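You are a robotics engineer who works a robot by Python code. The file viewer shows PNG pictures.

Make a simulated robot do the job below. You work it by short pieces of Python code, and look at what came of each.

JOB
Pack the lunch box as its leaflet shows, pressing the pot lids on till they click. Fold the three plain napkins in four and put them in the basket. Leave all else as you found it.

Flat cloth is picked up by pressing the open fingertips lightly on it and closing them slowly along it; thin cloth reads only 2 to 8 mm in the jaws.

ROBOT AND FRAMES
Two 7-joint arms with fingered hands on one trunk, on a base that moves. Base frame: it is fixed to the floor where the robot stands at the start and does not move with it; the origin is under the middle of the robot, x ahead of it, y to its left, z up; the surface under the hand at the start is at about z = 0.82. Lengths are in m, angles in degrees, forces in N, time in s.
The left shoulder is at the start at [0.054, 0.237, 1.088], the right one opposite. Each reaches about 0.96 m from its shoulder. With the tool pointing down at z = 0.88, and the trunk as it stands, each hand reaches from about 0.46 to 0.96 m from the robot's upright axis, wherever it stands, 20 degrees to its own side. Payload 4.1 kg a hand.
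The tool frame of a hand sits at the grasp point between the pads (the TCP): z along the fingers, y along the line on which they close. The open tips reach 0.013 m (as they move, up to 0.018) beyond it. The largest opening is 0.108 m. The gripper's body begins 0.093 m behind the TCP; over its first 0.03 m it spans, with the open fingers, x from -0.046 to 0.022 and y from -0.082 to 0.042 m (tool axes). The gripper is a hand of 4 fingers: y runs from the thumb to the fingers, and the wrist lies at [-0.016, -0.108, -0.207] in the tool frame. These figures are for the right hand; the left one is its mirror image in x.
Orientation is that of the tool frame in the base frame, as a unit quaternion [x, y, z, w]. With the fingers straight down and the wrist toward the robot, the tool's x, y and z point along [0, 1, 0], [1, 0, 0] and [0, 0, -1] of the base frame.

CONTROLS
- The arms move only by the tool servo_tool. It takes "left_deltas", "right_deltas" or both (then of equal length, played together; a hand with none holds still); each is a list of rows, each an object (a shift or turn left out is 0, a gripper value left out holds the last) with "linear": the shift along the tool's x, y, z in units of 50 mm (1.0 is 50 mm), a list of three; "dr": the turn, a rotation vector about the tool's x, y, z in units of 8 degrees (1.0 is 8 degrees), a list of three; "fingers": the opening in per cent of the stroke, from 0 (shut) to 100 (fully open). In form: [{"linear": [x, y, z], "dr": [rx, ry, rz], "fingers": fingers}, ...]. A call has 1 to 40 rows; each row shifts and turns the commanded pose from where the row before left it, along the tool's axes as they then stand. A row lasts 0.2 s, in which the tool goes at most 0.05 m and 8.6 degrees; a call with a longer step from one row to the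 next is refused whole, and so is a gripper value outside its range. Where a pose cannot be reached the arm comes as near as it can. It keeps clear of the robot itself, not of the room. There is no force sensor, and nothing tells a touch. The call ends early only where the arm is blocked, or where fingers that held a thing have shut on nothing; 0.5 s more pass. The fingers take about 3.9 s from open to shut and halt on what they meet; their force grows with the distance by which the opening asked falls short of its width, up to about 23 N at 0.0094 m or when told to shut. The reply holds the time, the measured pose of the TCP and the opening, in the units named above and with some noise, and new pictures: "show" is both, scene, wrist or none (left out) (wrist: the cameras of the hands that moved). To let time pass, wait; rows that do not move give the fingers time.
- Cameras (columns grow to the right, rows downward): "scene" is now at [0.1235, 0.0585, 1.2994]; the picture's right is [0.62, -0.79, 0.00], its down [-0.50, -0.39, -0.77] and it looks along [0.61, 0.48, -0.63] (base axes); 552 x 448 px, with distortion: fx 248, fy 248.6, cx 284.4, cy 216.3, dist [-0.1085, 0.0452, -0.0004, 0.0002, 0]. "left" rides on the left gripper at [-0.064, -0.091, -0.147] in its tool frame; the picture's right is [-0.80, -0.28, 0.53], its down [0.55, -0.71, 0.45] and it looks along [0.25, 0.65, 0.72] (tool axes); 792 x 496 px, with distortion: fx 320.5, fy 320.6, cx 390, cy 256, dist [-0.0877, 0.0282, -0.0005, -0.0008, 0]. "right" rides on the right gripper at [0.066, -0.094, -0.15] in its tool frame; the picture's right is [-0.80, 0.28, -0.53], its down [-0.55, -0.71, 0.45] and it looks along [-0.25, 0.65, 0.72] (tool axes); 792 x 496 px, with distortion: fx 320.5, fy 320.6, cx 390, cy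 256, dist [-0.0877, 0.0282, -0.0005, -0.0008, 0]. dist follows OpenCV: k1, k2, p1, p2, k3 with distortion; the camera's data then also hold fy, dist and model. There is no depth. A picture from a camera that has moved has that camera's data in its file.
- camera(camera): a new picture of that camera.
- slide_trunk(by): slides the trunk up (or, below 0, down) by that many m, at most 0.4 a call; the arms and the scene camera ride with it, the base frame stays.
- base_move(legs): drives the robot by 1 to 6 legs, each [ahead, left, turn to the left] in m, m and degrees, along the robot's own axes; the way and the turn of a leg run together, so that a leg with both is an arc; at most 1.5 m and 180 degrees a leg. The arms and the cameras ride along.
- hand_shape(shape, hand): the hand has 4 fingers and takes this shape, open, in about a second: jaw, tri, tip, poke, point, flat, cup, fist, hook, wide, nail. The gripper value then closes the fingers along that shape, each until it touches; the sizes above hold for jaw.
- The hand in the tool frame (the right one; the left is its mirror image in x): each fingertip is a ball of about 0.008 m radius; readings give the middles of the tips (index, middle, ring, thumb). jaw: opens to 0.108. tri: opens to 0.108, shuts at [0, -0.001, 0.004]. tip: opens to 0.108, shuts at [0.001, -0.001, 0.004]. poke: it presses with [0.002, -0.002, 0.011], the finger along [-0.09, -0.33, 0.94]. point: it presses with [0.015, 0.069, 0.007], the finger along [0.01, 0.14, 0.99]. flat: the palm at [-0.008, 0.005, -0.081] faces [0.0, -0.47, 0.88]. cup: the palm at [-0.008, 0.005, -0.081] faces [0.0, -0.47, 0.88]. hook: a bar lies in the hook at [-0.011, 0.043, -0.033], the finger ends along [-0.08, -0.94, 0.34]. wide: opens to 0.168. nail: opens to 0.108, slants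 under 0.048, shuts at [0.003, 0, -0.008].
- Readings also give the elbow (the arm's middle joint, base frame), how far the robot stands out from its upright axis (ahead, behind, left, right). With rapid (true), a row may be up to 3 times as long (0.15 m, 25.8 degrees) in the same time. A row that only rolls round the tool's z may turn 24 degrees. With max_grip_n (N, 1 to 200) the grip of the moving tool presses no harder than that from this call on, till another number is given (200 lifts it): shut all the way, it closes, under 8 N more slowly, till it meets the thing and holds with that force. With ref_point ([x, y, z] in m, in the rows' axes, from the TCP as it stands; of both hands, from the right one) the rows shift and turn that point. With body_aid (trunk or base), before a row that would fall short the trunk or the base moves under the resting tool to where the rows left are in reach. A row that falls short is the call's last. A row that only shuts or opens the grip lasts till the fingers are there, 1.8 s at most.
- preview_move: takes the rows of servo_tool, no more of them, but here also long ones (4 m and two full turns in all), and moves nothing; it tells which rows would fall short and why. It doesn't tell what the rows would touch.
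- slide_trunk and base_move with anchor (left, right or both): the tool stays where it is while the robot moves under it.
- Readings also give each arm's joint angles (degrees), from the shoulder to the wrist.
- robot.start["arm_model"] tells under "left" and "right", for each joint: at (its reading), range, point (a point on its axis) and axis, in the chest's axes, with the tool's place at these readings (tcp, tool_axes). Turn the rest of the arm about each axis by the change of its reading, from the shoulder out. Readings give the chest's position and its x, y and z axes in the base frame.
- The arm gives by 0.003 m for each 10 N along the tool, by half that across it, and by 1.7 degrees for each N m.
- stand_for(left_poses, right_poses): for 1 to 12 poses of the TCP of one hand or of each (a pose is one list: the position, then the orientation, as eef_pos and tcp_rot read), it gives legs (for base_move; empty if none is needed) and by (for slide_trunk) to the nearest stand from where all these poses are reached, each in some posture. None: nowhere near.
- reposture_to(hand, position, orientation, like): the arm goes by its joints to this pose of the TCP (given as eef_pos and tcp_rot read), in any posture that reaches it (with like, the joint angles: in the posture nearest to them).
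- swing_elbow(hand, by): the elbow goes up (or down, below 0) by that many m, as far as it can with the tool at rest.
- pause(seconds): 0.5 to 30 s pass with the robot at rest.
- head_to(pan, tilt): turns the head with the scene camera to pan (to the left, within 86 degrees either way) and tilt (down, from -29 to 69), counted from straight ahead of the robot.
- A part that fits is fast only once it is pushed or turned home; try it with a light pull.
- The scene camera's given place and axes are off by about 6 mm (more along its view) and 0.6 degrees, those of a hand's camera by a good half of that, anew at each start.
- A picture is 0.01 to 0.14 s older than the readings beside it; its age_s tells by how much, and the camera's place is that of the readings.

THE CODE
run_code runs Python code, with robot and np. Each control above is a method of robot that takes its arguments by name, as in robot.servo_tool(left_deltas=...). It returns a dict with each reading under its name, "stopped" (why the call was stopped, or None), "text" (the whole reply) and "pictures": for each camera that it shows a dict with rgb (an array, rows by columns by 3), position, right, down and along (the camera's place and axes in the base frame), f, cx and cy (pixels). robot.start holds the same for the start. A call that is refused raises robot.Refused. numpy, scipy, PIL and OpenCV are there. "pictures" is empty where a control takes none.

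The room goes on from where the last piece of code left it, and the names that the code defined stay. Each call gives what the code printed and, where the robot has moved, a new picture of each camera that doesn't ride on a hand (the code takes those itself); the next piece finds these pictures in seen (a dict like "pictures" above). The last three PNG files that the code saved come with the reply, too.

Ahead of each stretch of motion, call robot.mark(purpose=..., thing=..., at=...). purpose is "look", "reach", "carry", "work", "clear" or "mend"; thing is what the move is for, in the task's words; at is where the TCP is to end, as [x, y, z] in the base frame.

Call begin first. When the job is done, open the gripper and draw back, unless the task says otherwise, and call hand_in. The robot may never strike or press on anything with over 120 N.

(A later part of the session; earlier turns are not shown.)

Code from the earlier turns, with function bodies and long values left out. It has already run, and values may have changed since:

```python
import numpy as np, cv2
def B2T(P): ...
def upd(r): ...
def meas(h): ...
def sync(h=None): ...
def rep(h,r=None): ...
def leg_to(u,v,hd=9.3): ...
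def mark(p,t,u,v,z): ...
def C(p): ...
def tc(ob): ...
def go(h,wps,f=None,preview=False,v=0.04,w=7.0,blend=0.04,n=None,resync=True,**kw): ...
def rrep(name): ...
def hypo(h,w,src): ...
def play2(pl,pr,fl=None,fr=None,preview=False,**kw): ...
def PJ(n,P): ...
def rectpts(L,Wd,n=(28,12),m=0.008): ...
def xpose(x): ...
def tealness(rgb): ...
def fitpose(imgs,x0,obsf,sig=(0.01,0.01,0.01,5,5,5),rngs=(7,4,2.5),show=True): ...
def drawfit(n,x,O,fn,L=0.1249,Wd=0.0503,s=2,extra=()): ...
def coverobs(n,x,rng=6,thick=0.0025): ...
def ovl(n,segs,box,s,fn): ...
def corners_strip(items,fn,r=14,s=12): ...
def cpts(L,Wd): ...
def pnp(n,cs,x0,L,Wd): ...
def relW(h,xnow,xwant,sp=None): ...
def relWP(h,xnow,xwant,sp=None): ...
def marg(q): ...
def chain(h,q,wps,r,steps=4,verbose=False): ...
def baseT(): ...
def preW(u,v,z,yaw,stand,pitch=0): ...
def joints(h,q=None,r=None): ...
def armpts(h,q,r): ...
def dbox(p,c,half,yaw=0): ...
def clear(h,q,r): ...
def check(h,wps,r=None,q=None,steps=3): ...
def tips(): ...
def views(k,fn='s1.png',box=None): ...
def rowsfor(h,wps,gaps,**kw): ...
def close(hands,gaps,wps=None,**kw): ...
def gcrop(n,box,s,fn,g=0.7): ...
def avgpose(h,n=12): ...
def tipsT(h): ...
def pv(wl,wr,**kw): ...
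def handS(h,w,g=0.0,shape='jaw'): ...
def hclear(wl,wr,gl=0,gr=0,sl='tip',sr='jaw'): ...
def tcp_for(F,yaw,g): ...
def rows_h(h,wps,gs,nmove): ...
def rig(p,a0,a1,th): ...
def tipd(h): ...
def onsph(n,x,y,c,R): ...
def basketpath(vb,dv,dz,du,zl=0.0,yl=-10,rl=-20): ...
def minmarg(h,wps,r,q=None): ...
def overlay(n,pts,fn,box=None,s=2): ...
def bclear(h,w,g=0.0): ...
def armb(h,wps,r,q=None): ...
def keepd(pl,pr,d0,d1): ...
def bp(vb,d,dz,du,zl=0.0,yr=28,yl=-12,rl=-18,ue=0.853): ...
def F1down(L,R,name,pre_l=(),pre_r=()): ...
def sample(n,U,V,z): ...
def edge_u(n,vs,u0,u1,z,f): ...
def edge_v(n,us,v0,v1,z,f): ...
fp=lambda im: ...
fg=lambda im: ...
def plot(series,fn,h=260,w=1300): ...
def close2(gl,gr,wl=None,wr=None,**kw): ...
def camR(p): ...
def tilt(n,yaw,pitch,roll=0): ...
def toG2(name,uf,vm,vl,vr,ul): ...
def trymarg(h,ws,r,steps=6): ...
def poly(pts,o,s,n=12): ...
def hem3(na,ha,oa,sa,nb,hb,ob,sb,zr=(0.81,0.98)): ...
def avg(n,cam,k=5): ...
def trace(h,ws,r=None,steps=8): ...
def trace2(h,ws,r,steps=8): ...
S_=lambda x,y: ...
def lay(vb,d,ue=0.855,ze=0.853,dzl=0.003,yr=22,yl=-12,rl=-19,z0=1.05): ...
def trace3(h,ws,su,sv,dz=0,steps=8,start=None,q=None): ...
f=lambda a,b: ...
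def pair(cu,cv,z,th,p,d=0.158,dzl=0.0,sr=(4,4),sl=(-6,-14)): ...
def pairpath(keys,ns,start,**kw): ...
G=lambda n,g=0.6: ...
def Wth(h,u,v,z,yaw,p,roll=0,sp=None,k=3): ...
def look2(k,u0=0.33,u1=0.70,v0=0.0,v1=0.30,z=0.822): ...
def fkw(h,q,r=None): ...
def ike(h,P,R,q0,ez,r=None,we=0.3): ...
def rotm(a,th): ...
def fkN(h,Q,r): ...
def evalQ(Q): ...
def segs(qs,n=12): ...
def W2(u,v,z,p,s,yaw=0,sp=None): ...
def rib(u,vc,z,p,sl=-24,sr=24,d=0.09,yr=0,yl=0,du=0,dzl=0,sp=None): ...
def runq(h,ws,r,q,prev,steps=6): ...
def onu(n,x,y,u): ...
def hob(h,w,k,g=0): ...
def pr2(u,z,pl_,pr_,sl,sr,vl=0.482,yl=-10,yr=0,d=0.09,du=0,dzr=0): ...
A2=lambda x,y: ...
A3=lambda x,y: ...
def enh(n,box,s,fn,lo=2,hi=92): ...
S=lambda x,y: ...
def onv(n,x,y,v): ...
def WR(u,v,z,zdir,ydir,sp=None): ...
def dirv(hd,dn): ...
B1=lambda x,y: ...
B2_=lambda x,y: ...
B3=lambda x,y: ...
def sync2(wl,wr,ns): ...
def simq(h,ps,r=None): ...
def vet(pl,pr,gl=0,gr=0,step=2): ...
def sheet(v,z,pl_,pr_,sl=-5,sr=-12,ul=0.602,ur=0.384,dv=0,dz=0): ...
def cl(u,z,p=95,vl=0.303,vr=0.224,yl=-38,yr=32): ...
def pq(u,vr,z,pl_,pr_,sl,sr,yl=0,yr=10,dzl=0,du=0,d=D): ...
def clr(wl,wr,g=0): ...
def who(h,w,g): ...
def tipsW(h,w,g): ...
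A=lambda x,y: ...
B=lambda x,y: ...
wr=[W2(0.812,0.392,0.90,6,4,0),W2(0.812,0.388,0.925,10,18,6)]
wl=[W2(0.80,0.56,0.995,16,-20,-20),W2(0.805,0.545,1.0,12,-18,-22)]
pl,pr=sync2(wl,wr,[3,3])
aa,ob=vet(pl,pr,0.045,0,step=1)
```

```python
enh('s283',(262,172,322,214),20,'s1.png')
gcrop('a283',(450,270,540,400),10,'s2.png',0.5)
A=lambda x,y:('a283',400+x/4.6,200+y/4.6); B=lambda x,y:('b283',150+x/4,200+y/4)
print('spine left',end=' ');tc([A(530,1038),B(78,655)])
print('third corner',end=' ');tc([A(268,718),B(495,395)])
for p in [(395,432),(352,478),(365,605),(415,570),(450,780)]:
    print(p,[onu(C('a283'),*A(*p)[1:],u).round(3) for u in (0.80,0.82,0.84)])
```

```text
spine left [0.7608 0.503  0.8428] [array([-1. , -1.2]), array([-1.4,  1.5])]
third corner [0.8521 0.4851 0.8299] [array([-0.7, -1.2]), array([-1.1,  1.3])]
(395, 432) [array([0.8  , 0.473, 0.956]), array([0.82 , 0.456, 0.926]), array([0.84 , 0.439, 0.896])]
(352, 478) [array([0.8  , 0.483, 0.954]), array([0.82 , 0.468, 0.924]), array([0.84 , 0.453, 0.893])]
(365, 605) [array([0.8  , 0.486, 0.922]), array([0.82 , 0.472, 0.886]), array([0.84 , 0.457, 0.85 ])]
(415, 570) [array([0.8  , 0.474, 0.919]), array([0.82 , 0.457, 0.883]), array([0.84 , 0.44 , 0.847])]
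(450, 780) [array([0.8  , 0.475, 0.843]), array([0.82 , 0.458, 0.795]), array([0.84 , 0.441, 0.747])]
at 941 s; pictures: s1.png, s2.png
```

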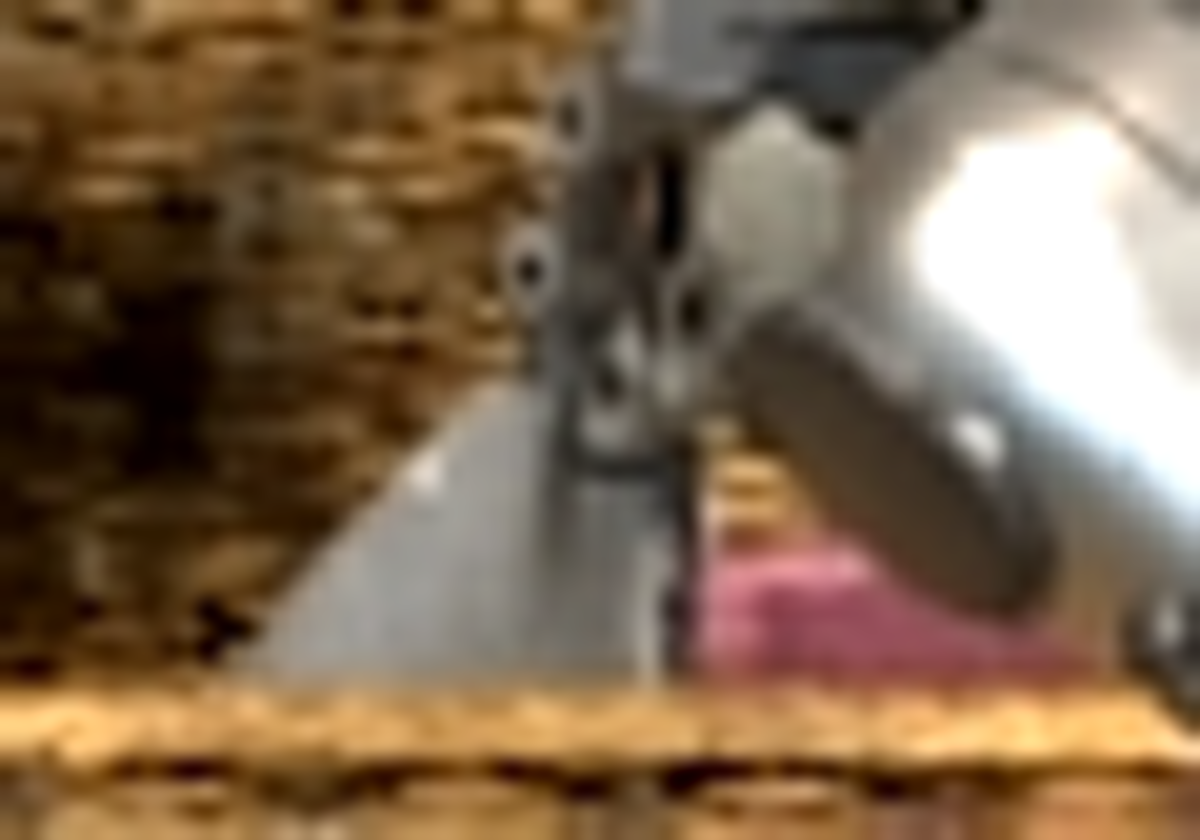

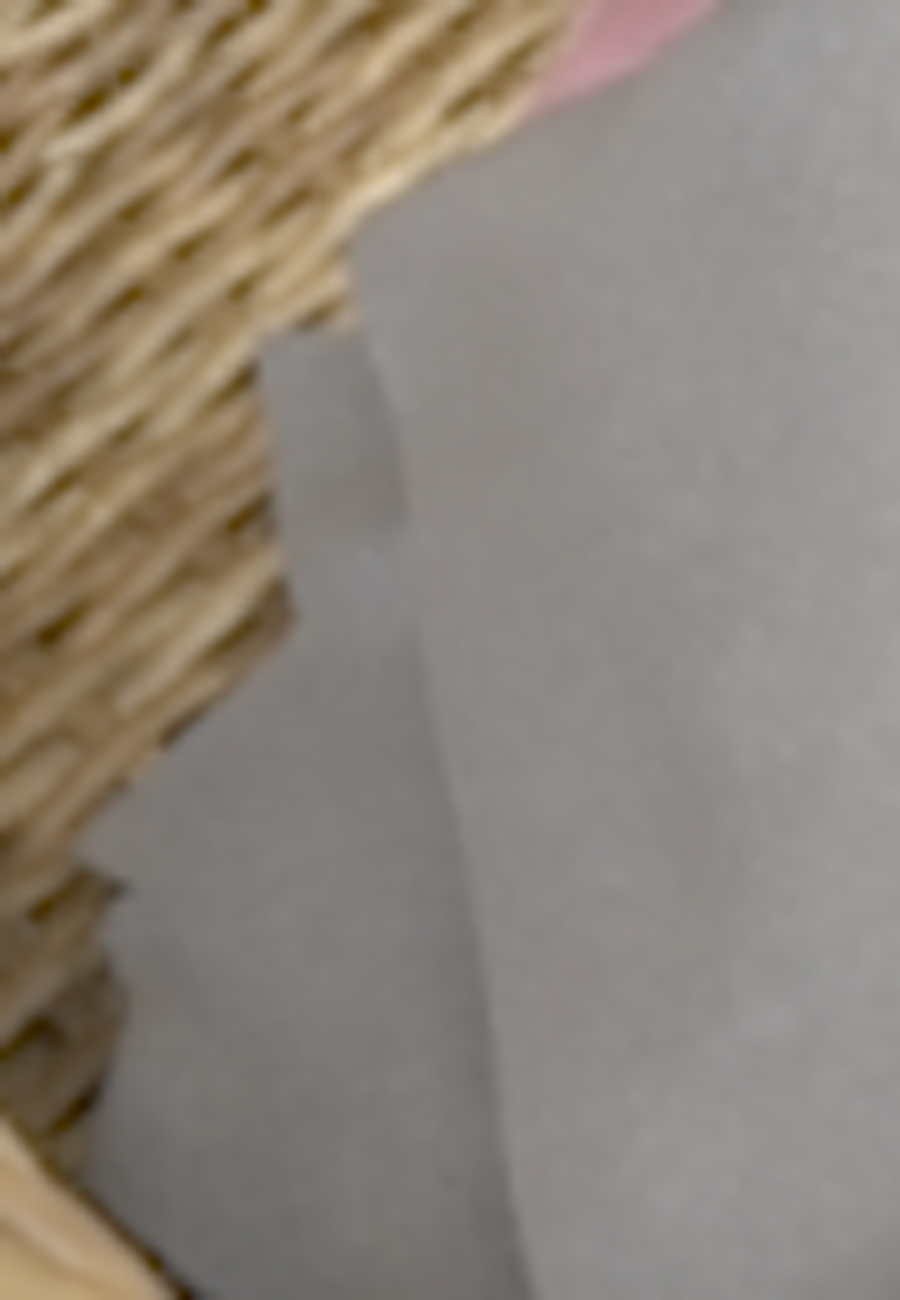

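```python
sync()
wr=[W2(0.805,0.41,0.97,22,22,4),W2(0.797,0.432,1.03,38,25,2),W2(0.79,0.445,1.085,50,26,0)]
wl=[W2(0.805,0.565,1.005,16,-26,-22),W2(0.81,0.59,1.015,24,-38,-22),W2(0.815,0.605,1.025,30,-48,-22)]
pl,pr=sync2(wl,wr,[3,3,3]); aa,ob=vet(pl,pr,0.045,0,step=1)
QL,_=simq('left',pl); print([q.round().tolist() for q in QL[::2]])
play2(pl,pr,preview=True);
```

```text
marg 29 32 err 0.0 0.0 arm-arm 0.11 {'table': 0.065, 'shelf': 0.043, 'bracket': 0.073, 'basket': 0.033} d 0.157 0.173 qL [  77.   55. -106.   67.   44.   41.   89.] qR [ 40.   9. -30.  96. -15. -42.  57.]
[[95.0, 54.0, -118.0, 86.0, 40.0, 2.0, 94.0], [90.0, 56.0, -113.0, 85.0, 40.0, 8.0, 92.0], [84.0, 58.0, -108.0, 80.0, 41.0, 18.0, 89.0], [80.0, 57.0, -106.0, 74.0, 43.0, 30.0, 88.0], [77.0, 55.0, -106.0, 67.0, 44.0, 41.0, 89.0]]
['every row is in reach', 'left fingertips at the last pose, as now bent (base frame): [[0.728, 0.714, 1.043], [0.737, 0.725, 1.031], [0.745, 0.738, 1.023], [0.682, 0.734, 1.006]]']
at 941 s; pictures: scene
```

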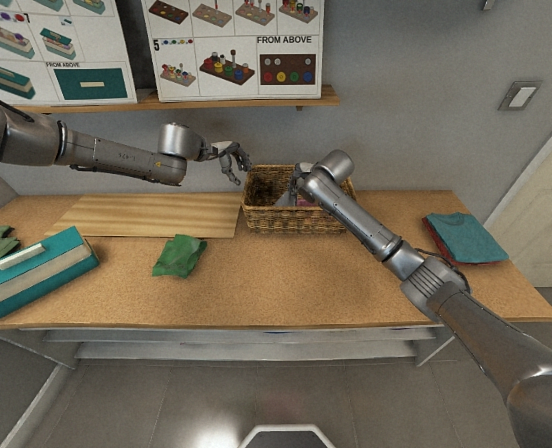

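```python
mark('mend','grey napkin: lift to free the tucked corner',0.79,0.445,1.085)
r=upd(robot.swing_elbow(hand='left',by=-0.28)); print(r['stopped']); sync(); rep('left')
pl,pr=sync2(wl,wr,[3,3,3]); aa,ob=vet(pl,pr,0.045,0,step=1)
assert aa>0.03 and min(ob.values())>0.02
play2(pl,pr)
print(tipd('right')[1])
views(284,'v284.png'); avg('b284','right',4); avg('a284','left',4); avg('s284','scene',6)
gcrop('s284',(210,110,350,240),9,'s1.png',0.65)
```

```text
None
left t 943.3 T [0.8047 0.545  0.9987] err mm [0. 0. 0.] rot err [0. 0. 0.] gap 0.043 q [50.2, 30.2, -24.3, 88.4, 52.3, -66.7, 21.8] elbow [0.41 0.79 1.03] stopped None
marg 50 32 err 0.0 0.0 arm-arm 0.11 {'table': 0.065, 'shelf': 0.051, 'bracket': 0.073, 'basket': 0.032} d 0.157 0.173 qL [ 46.  29.  -1.  70.  93. -63. -13.] qR [ 40.   9. -30.  96. -15. -42.  57.]
left t 946.4 T [0.8148 0.605  1.0269] err mm [-0.2 -0.   1.9] rot err [ 0.3  0.2 -0.1] gap 0.043 q [46.5, 30.2, -3.1, 71.2, 93.3, -61.9, -12.3] elbow [0.39 0.81 1.01] stopped None
right t 946.4 T [0.7899 0.4456 1.085 ] err mm [-0.1  0.6  0. ] rot err [-0.  -0.1  0.1] gap 0.0011 q [41.0, 12.8, -33.4, 96.2, -15.8, -41.7, 61.8] elbow [0.37 0.15 0.94] stopped None
[0.0141 0.0147]
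at 948 s; pictures: scene, v284.png, s1.png
```

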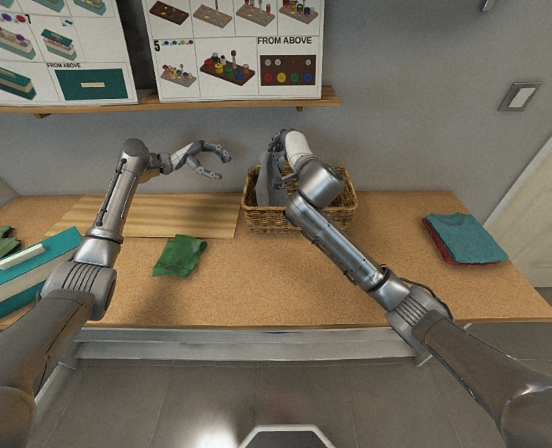

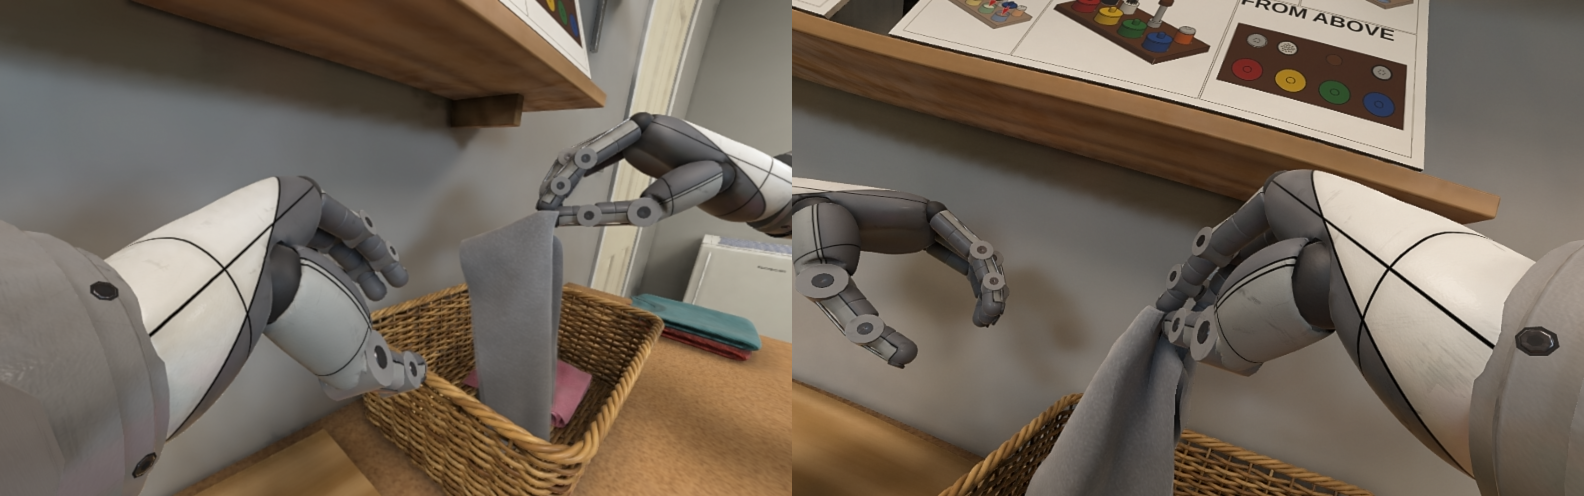

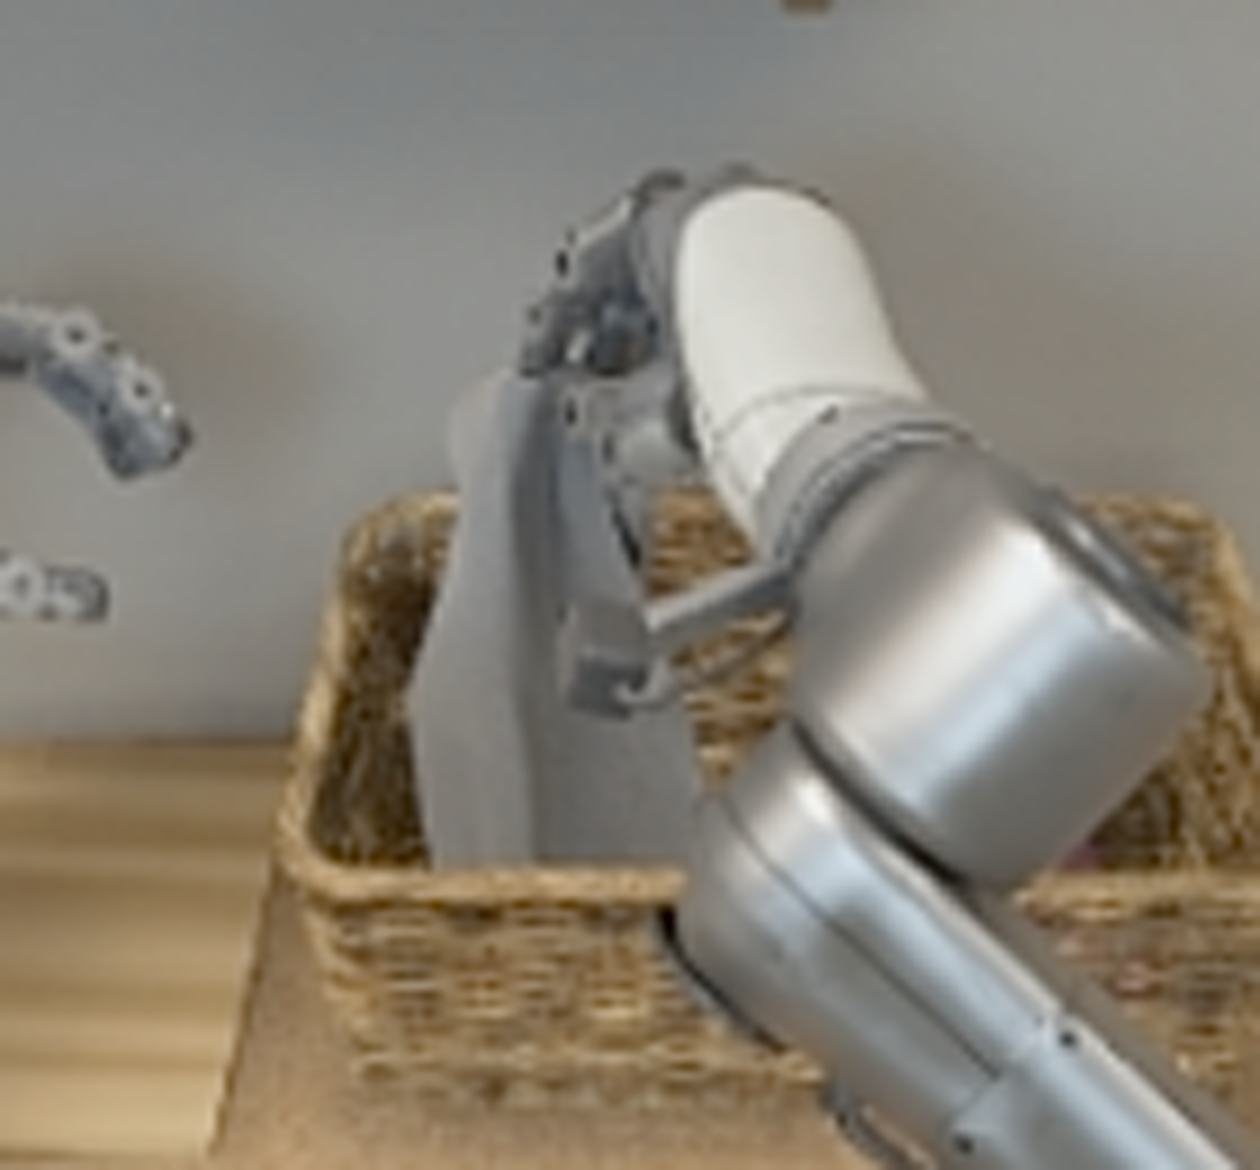

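```python
gcrop('a284',(435,185,605,455),5,'s1.png',0.6)
gcrop('b284',(220,280,420,496),5,'s2.png',0.6)
```

```text
at 948 s; pictures: s1.png, s2.png
```

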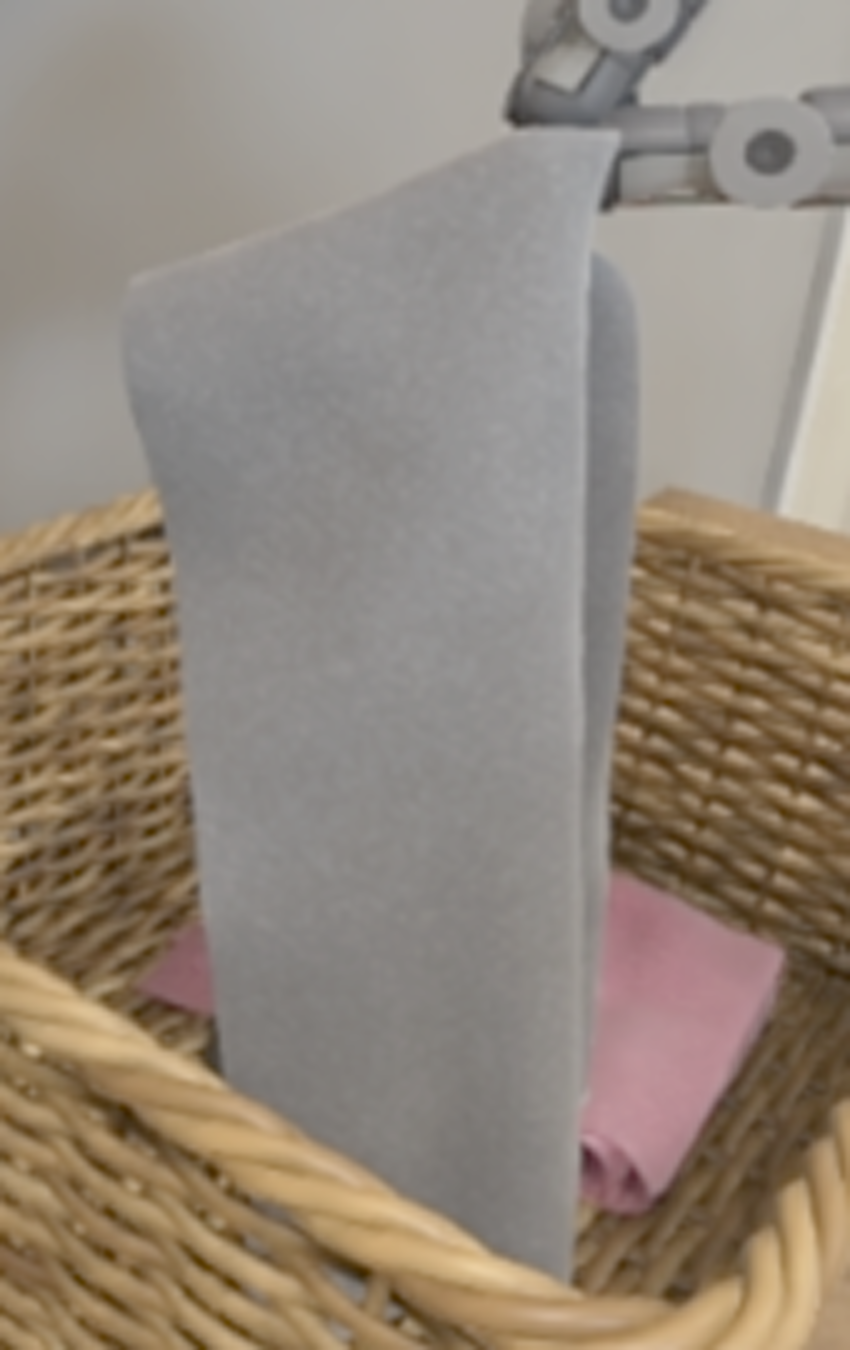

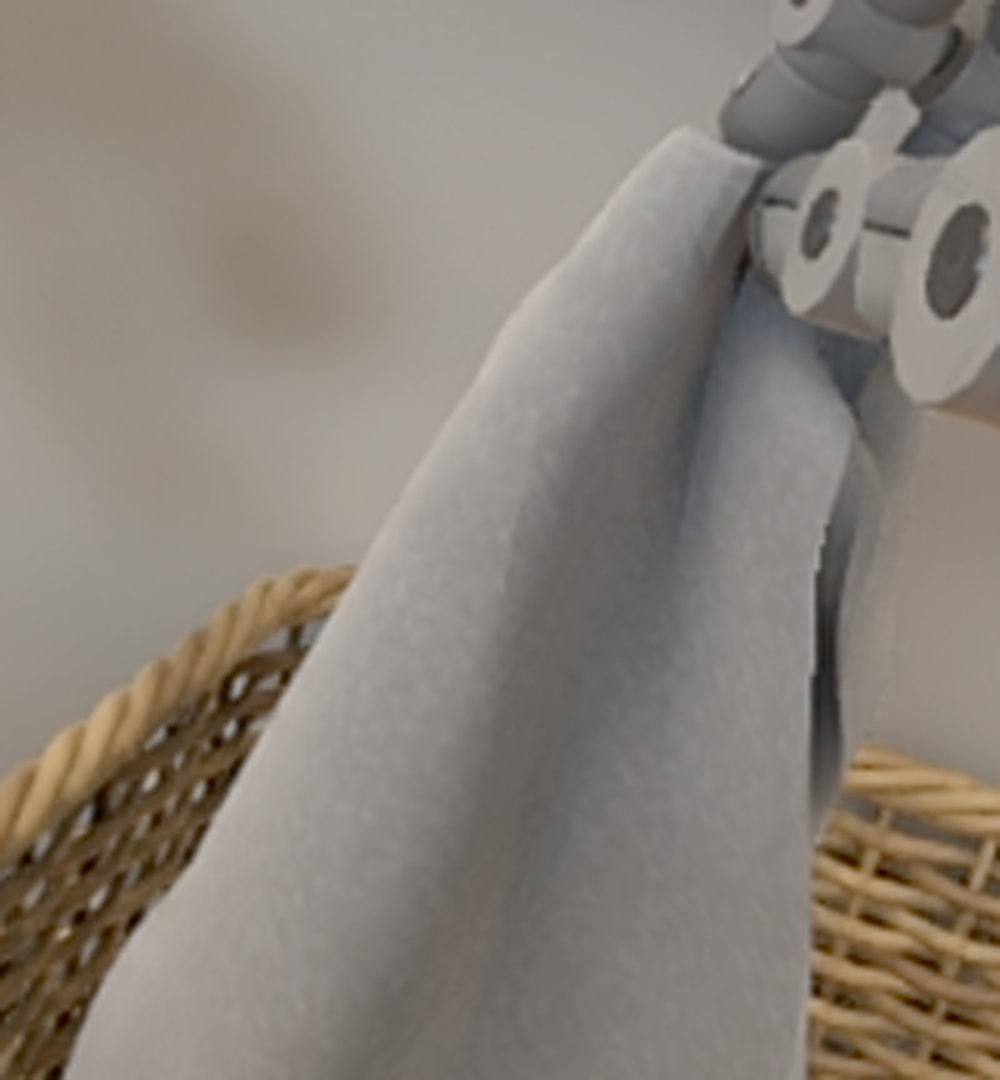

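```python
X=tc([('a284',435+128/5,185+290/5),('s284',210+455/9-0.5,110+410/9-0.5)])
print(np.linalg.norm(X-B2T(meas('right')[0])), PJ('b284',X))
X2=tc([('a284',435+128/5,185+290/5),('b284',220+520/5,280+310/5)])
print(np.linalg.norm(X2-B2T(meas('right')[0])), PJ('s284',X2))
for p in [(180,600),(215,1000)]:
    print([onv(C('a284'),435+p[0]/5,185+p[1]/5,v).round(3) for v in (0.47,0.49,0.51)])
```

```text
[0.8458 0.4909 1.0462] [array([2.2, 6.2]), array([-0.2, -1.9])]
0.08173829006152074 [[324.80458556 338.46358123]]
[0.8478 0.4907 1.0472] [array([0.5, 4.6]), array([ 2.2, -5.2])]
0.08258766060030591 [[259.93104479 152.54840841]]
[array([0.839, 0.47 , 0.988]), array([0.827, 0.49 , 0.997]), array([0.816, 0.51 , 1.007])]
[array([0.817, 0.47 , 0.907]), array([0.807, 0.49 , 0.923]), array([0.797, 0.51 , 0.938])]
at 948 s; pictures: none, as the robot has not moved
```

```python
sync()
wr=[W2(0.755,0.44,1.13,54,22,10),W2(0.735,0.43,1.215,56,14,24)]
wl=[W2(0.785,0.60,1.07,36,-42,-22),W2(0.745,0.585,1.15,45,-34,-20)]
pl,pr=sync2(wl,wr,[3,3]); aa,ob=vet(pl,pr,0.045,0,step=1)
assert aa>0.03 and min(ob.values())>0.02
mark('mend','grey napkin',0.735,0.43,1.215)
play2(pl,pr)
avg('s285','scene',4); gcrop('s285',(200,80,360,240),7,'s1.png',0.65)
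```

```text
marg 36 32 err 0.0 0.0 arm-arm 0.12 {'table': 0.073, 'shelf': 0.004, 'bracket': 0.079, 'basket': 0.083} d 0.168 0.173 qL [ 37.  31.  -2. 108.  67. -52.  10.] qR [ 52.  31. -37. 112.   8. -43.  56.]
Traceback (most recent call last):
  File "code495", line 5, in <module>
    assert aa>0.03 and min(ob.values())>0.02
           ^^^^^^^^^^^^^^^^^^^^^^^^^^^^^^^^^
AssertionError
at 948 s; pictures: none, as the robot has not moved
```

```python
wr=[W2(0.742,0.44,1.12,56,24,4),W2(0.722,0.435,1.17,60,22,10),W2(0.715,0.43,1.222,60,18,18)]
wl=[W2(0.785,0.60,1.06,36,-42,-22),W2(0.755,0.59,1.105,42,-38,-21),W2(0.73,0.585,1.15,45,-34,-20)]
pl,pr=sync2(wl,wr,[3,2,2]); aa,ob=vet(pl,pr,0.045,0,step=1)
assert aa>0.03 and min(ob.values())>0.02
play2(pl,pr)
avg('s285','scene',4); gcrop('s285',(200,80,360,240),7,'s1.png',0.65)
```

```text
marg 32 29 err 0.0 0.0 arm-arm 0.123 {'table': 0.067, 'shelf': 0.019, 'bracket': 0.087, 'basket': 0.08} d 0.171 0.176 qL [ 35.  31.  -2. 112.  66. -53.  12.] qR [ 48.  27. -35. 115.  -1. -45.  58.]
Traceback (most recent call last):
  File "code496", line 4, in <module>
    assert aa>0.03 and min(ob.values())>0.02
           ^^^^^^^^^^^^^^^^^^^^^^^^^^^^^^^^^
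AssertionError
at 948 s; pictures: none, as the robot has not moved
```

```python
wr=[W2(0.738,0.44,1.11,57,24,4),W2(0.712,0.435,1.17,61,22,10),W2(0.708,0.43,1.222,61,18,18)]
pl,pr=sync2(wl,wr,[3,2,2]); aa,ob=vet(pl,pr,0.045,0,step=1)
assert aa>0.03 and min(ob.values())>0.018
mark('mend','grey napkin',0.708,0.43,1.222)
play2(pl,pr)
avg('s285','scene',4); gcrop('s285',(200,80,360,240),7,'s1.png',0.65)
```

```text
marg 32 28 err 0.0 0.0 arm-arm 0.125 {'table': 0.064, 'shelf': 0.019, 'bracket': 0.089, 'basket': 0.08} d 0.172 0.174 qL [ 35.  31.  -2. 112.  66. -53.  12.] qR [ 47.  27. -35. 116.  -3. -45.  58.]
left t 950.5 T [0.7307 0.5852 1.1502] err mm [0.7 0.2 0.2] rot err [-0.2 -0.1  0.1] gap 0.043 q [35.5, 32.9, -3.1, 112.1, 65.9, -50.7, 13.4] elbow [0.33 0.84 0.97] stopped None
right t 950.5 T [0.7084 0.4299 1.2219] err mm [ 0.4 -0.1 -0.1] rot err [-0.3  0.3 -0. ] gap 0.0011 q [47.1, 27.5, -34.9, 117.0, -1.7, -45.2, 57.5] elbow [0.39 0.07 1.  ] stopped None
at 955 s; pictures: scene, s1.png
```

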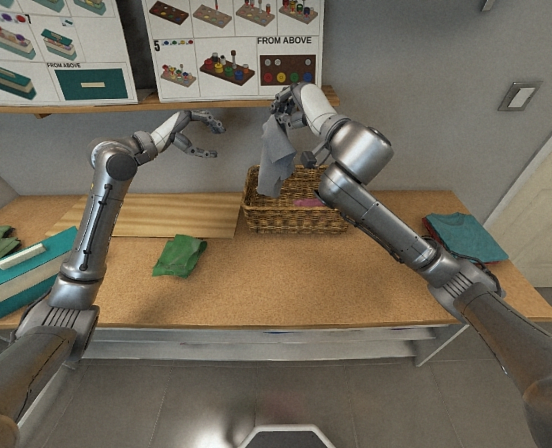

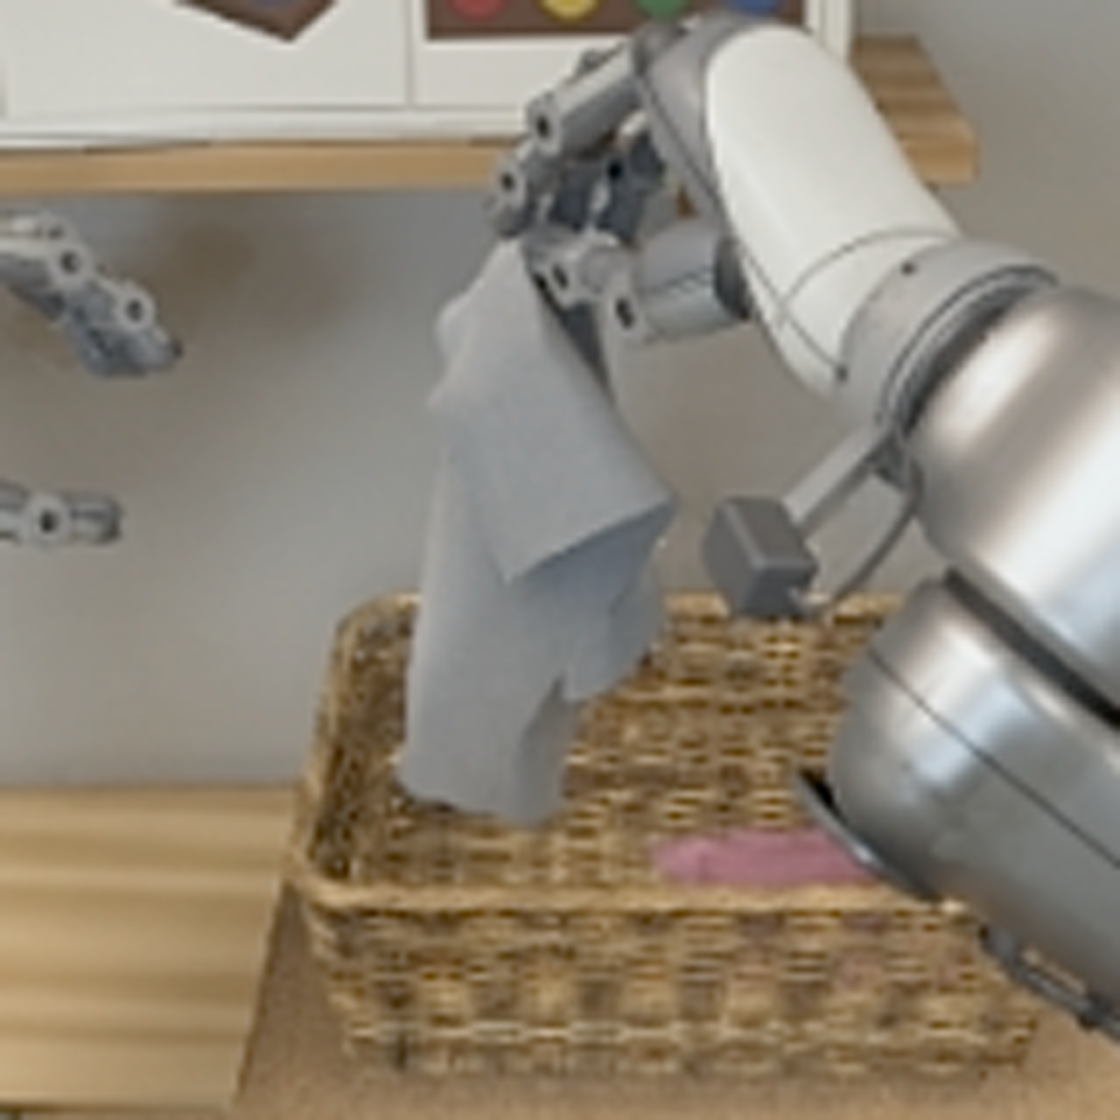

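```python
views(286,'v286.png'); avg('s286','scene',1); gcrop('s286',(200,80,360,240),7,'s1.png',0.65); print(tipd('right')[1])
```

```text
[0.014  0.0147]
at 955 s; pictures: v286.png, s1.png
```

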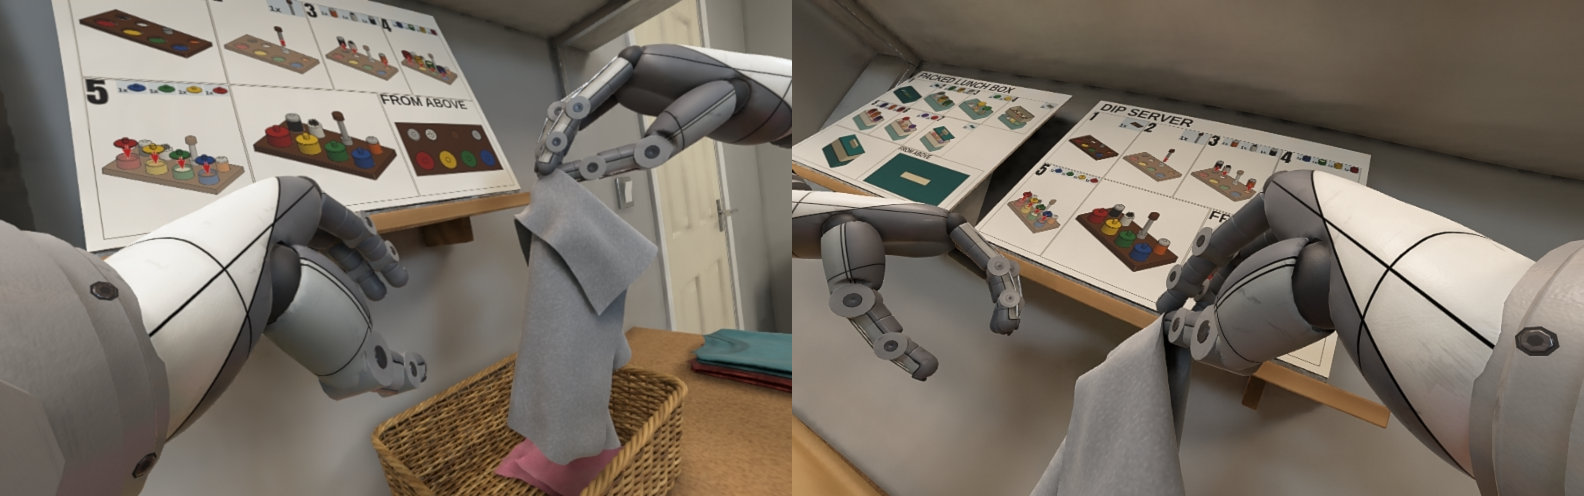

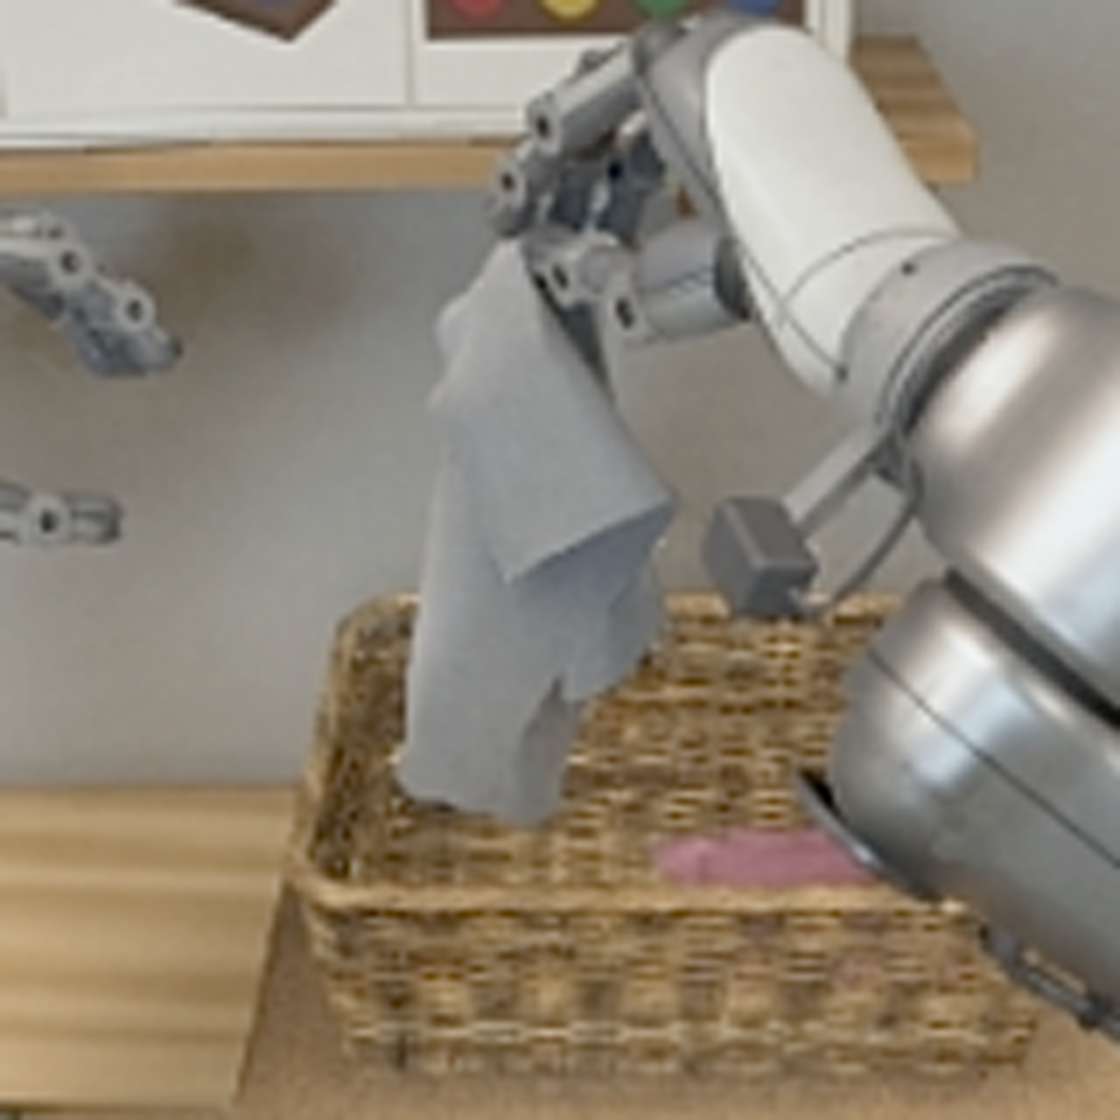

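```python
mark('mend','grey napkin: refold',0.55,0.43,1.222)
r=upd(robot.base_move(legs=[leg_to(-0.147,0.42)])); sync(); print(r['stopped'],baseT()); rep('left');rep('right')
views(287,'v287.png'); avg('s287','scene',4); avg('a287','left',3); gcrop('s287',(225,90,335,215),9,'s1.png',0.65); gcrop('a287',(480,150,690,480),4,'s2.png',0.65)
```

```text
None (np.float64(-0.14377615661916093), np.float64(0.42086676845270465), -0.10000000000000142)
left t 956.6 T [0.5735 0.581  1.1497] err mm [0. 0. 0.] rot err [0. 0. 0.] gap 0.043 q [35.5, 32.9, -3.1, 112.0, 66.0, -50.6, 13.3] elbow [0.18 0.84 0.97] stopped None
right t 956.6 T [0.5511 0.4255 1.221 ] err mm [0. 0. 0.] rot err [0. 0. 0.] gap 0.001 q [47.0, 27.4, -34.9, 116.9, -1.8, -45.1, 57.5] elbow [0.24 0.06 1.  ] stopped None
at 961 s; pictures: scene, v287.png, s1.png, s2.png
```

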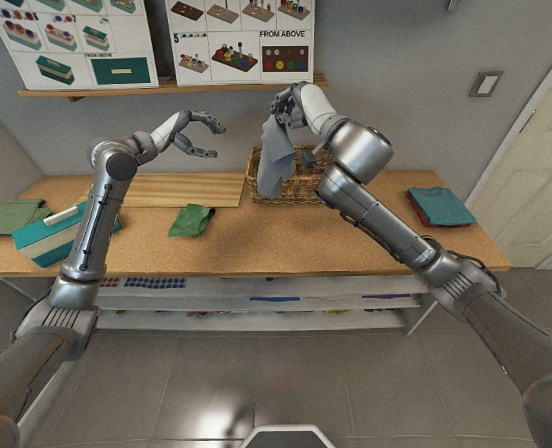

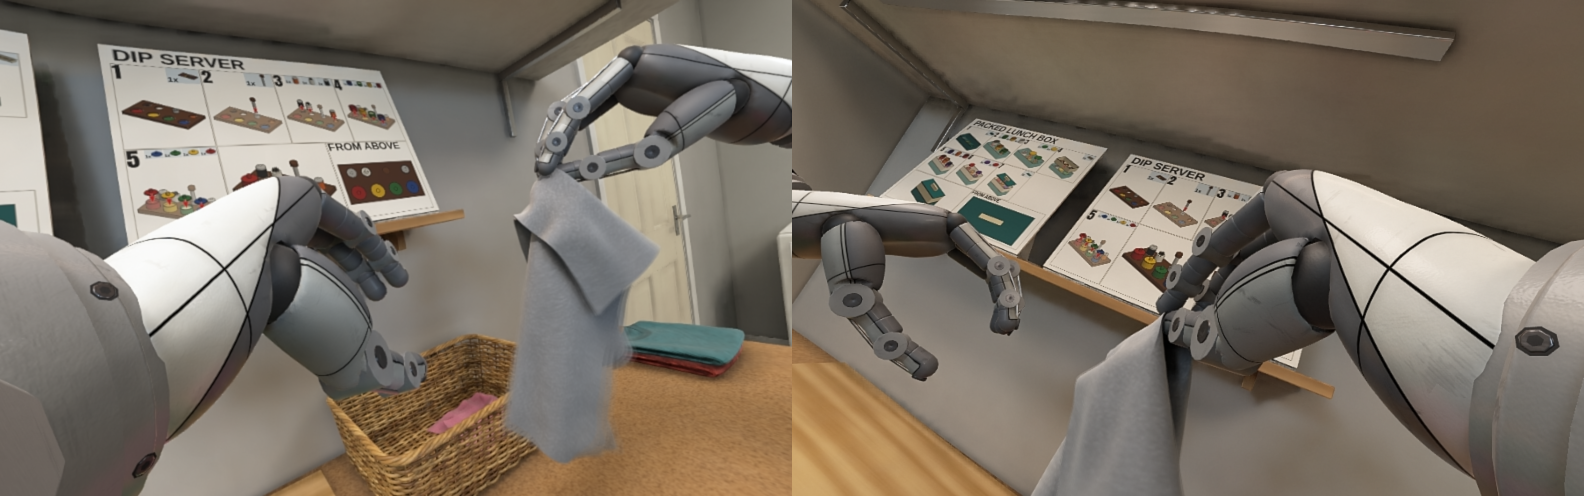

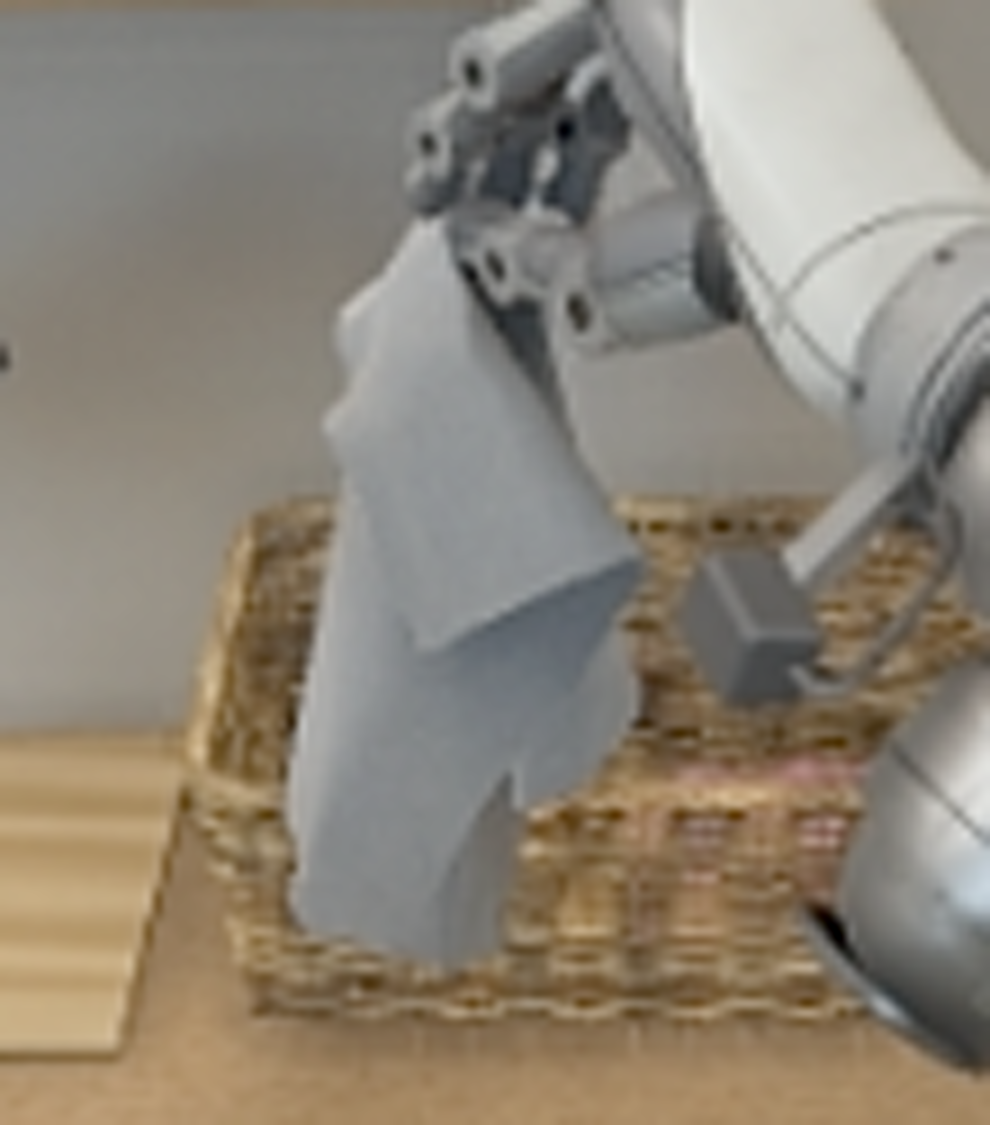

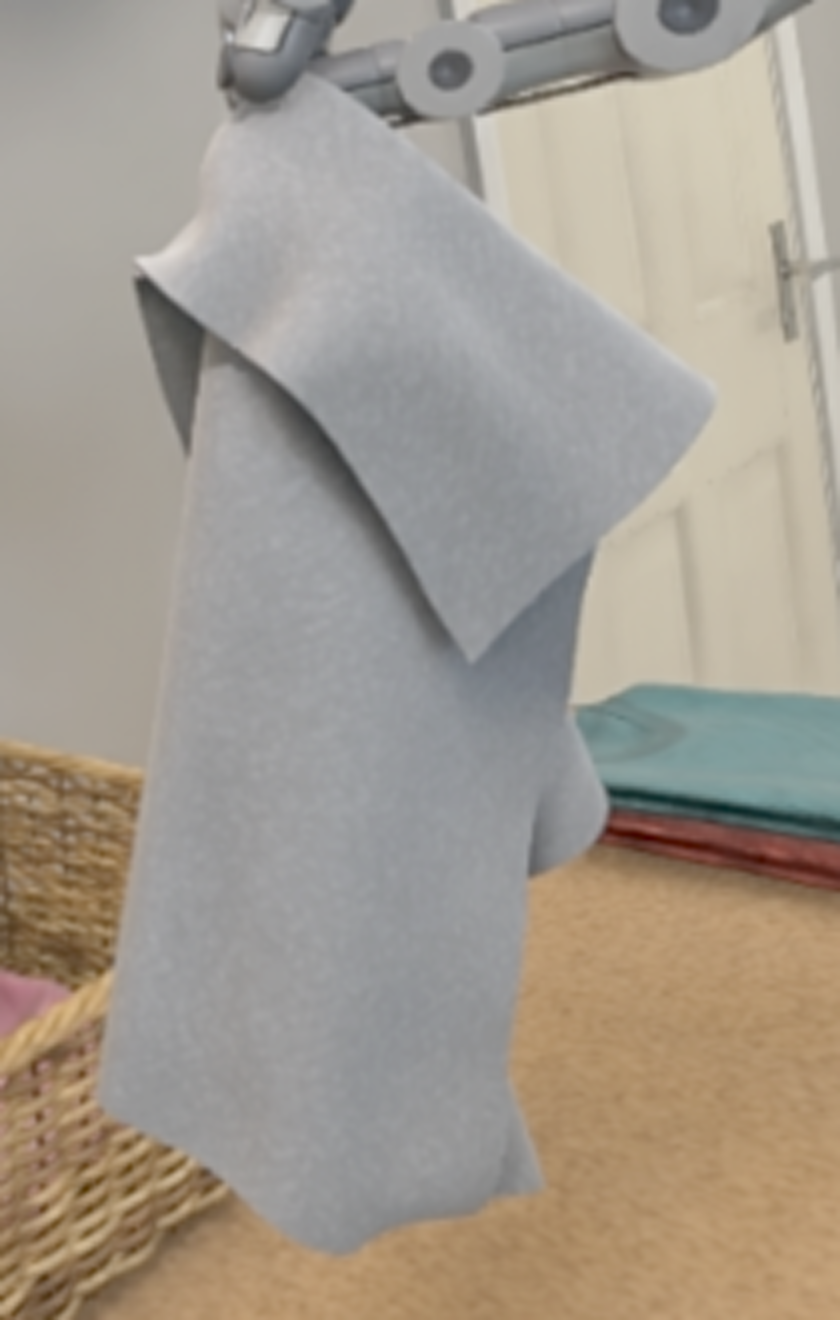

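```python
views(288,'v288.png')
A=lambda x,y:('a287',480+x/4-0.4,150+y/4-0.4); S=lambda x,y:('s287',225+x/9-0.45,90+y/9-0.45)
cA=tc([A(472,660),S(422,652)]); cB=tc([A(715,395),S(640,555)]); cH=tc([A(135,262),S(335,325)]); cH2=tc([A(300,400),S(325,428)])
tl=tc([A(103,1105),S(292,910)]); tb=tc([A(340,1255),S(450,968)])
print(np.linalg.norm(cA-cB),np.linalg.norm(cA-B2T(meas('right')[0])))
```

```text
[0.5234 0.4435 1.1122] [array([2. , 3.1]), array([ 0., -1.])]
[0.501  0.3872 1.1499] [array([0.5, 0.6]), array([-0. , -0.3])]
[0.5624 0.4659 1.1899] [array([4.2, 5.7]), array([-0.6, -2.3])]
[0.5363 0.4667 1.167 ] [array([-0.5, -0.8]), array([0. , 0.3])]
[0.5787 0.4876 1.0071] [array([11.6, 24. ]), array([ 0.9, -6.7])]
[0.5683 0.4406 0.9693] [array([1. , 2.4]), array([ 0.2, -0.6])]
0.07134410246799541 0.11373209686130858
at 961 s; pictures: v288.png
```

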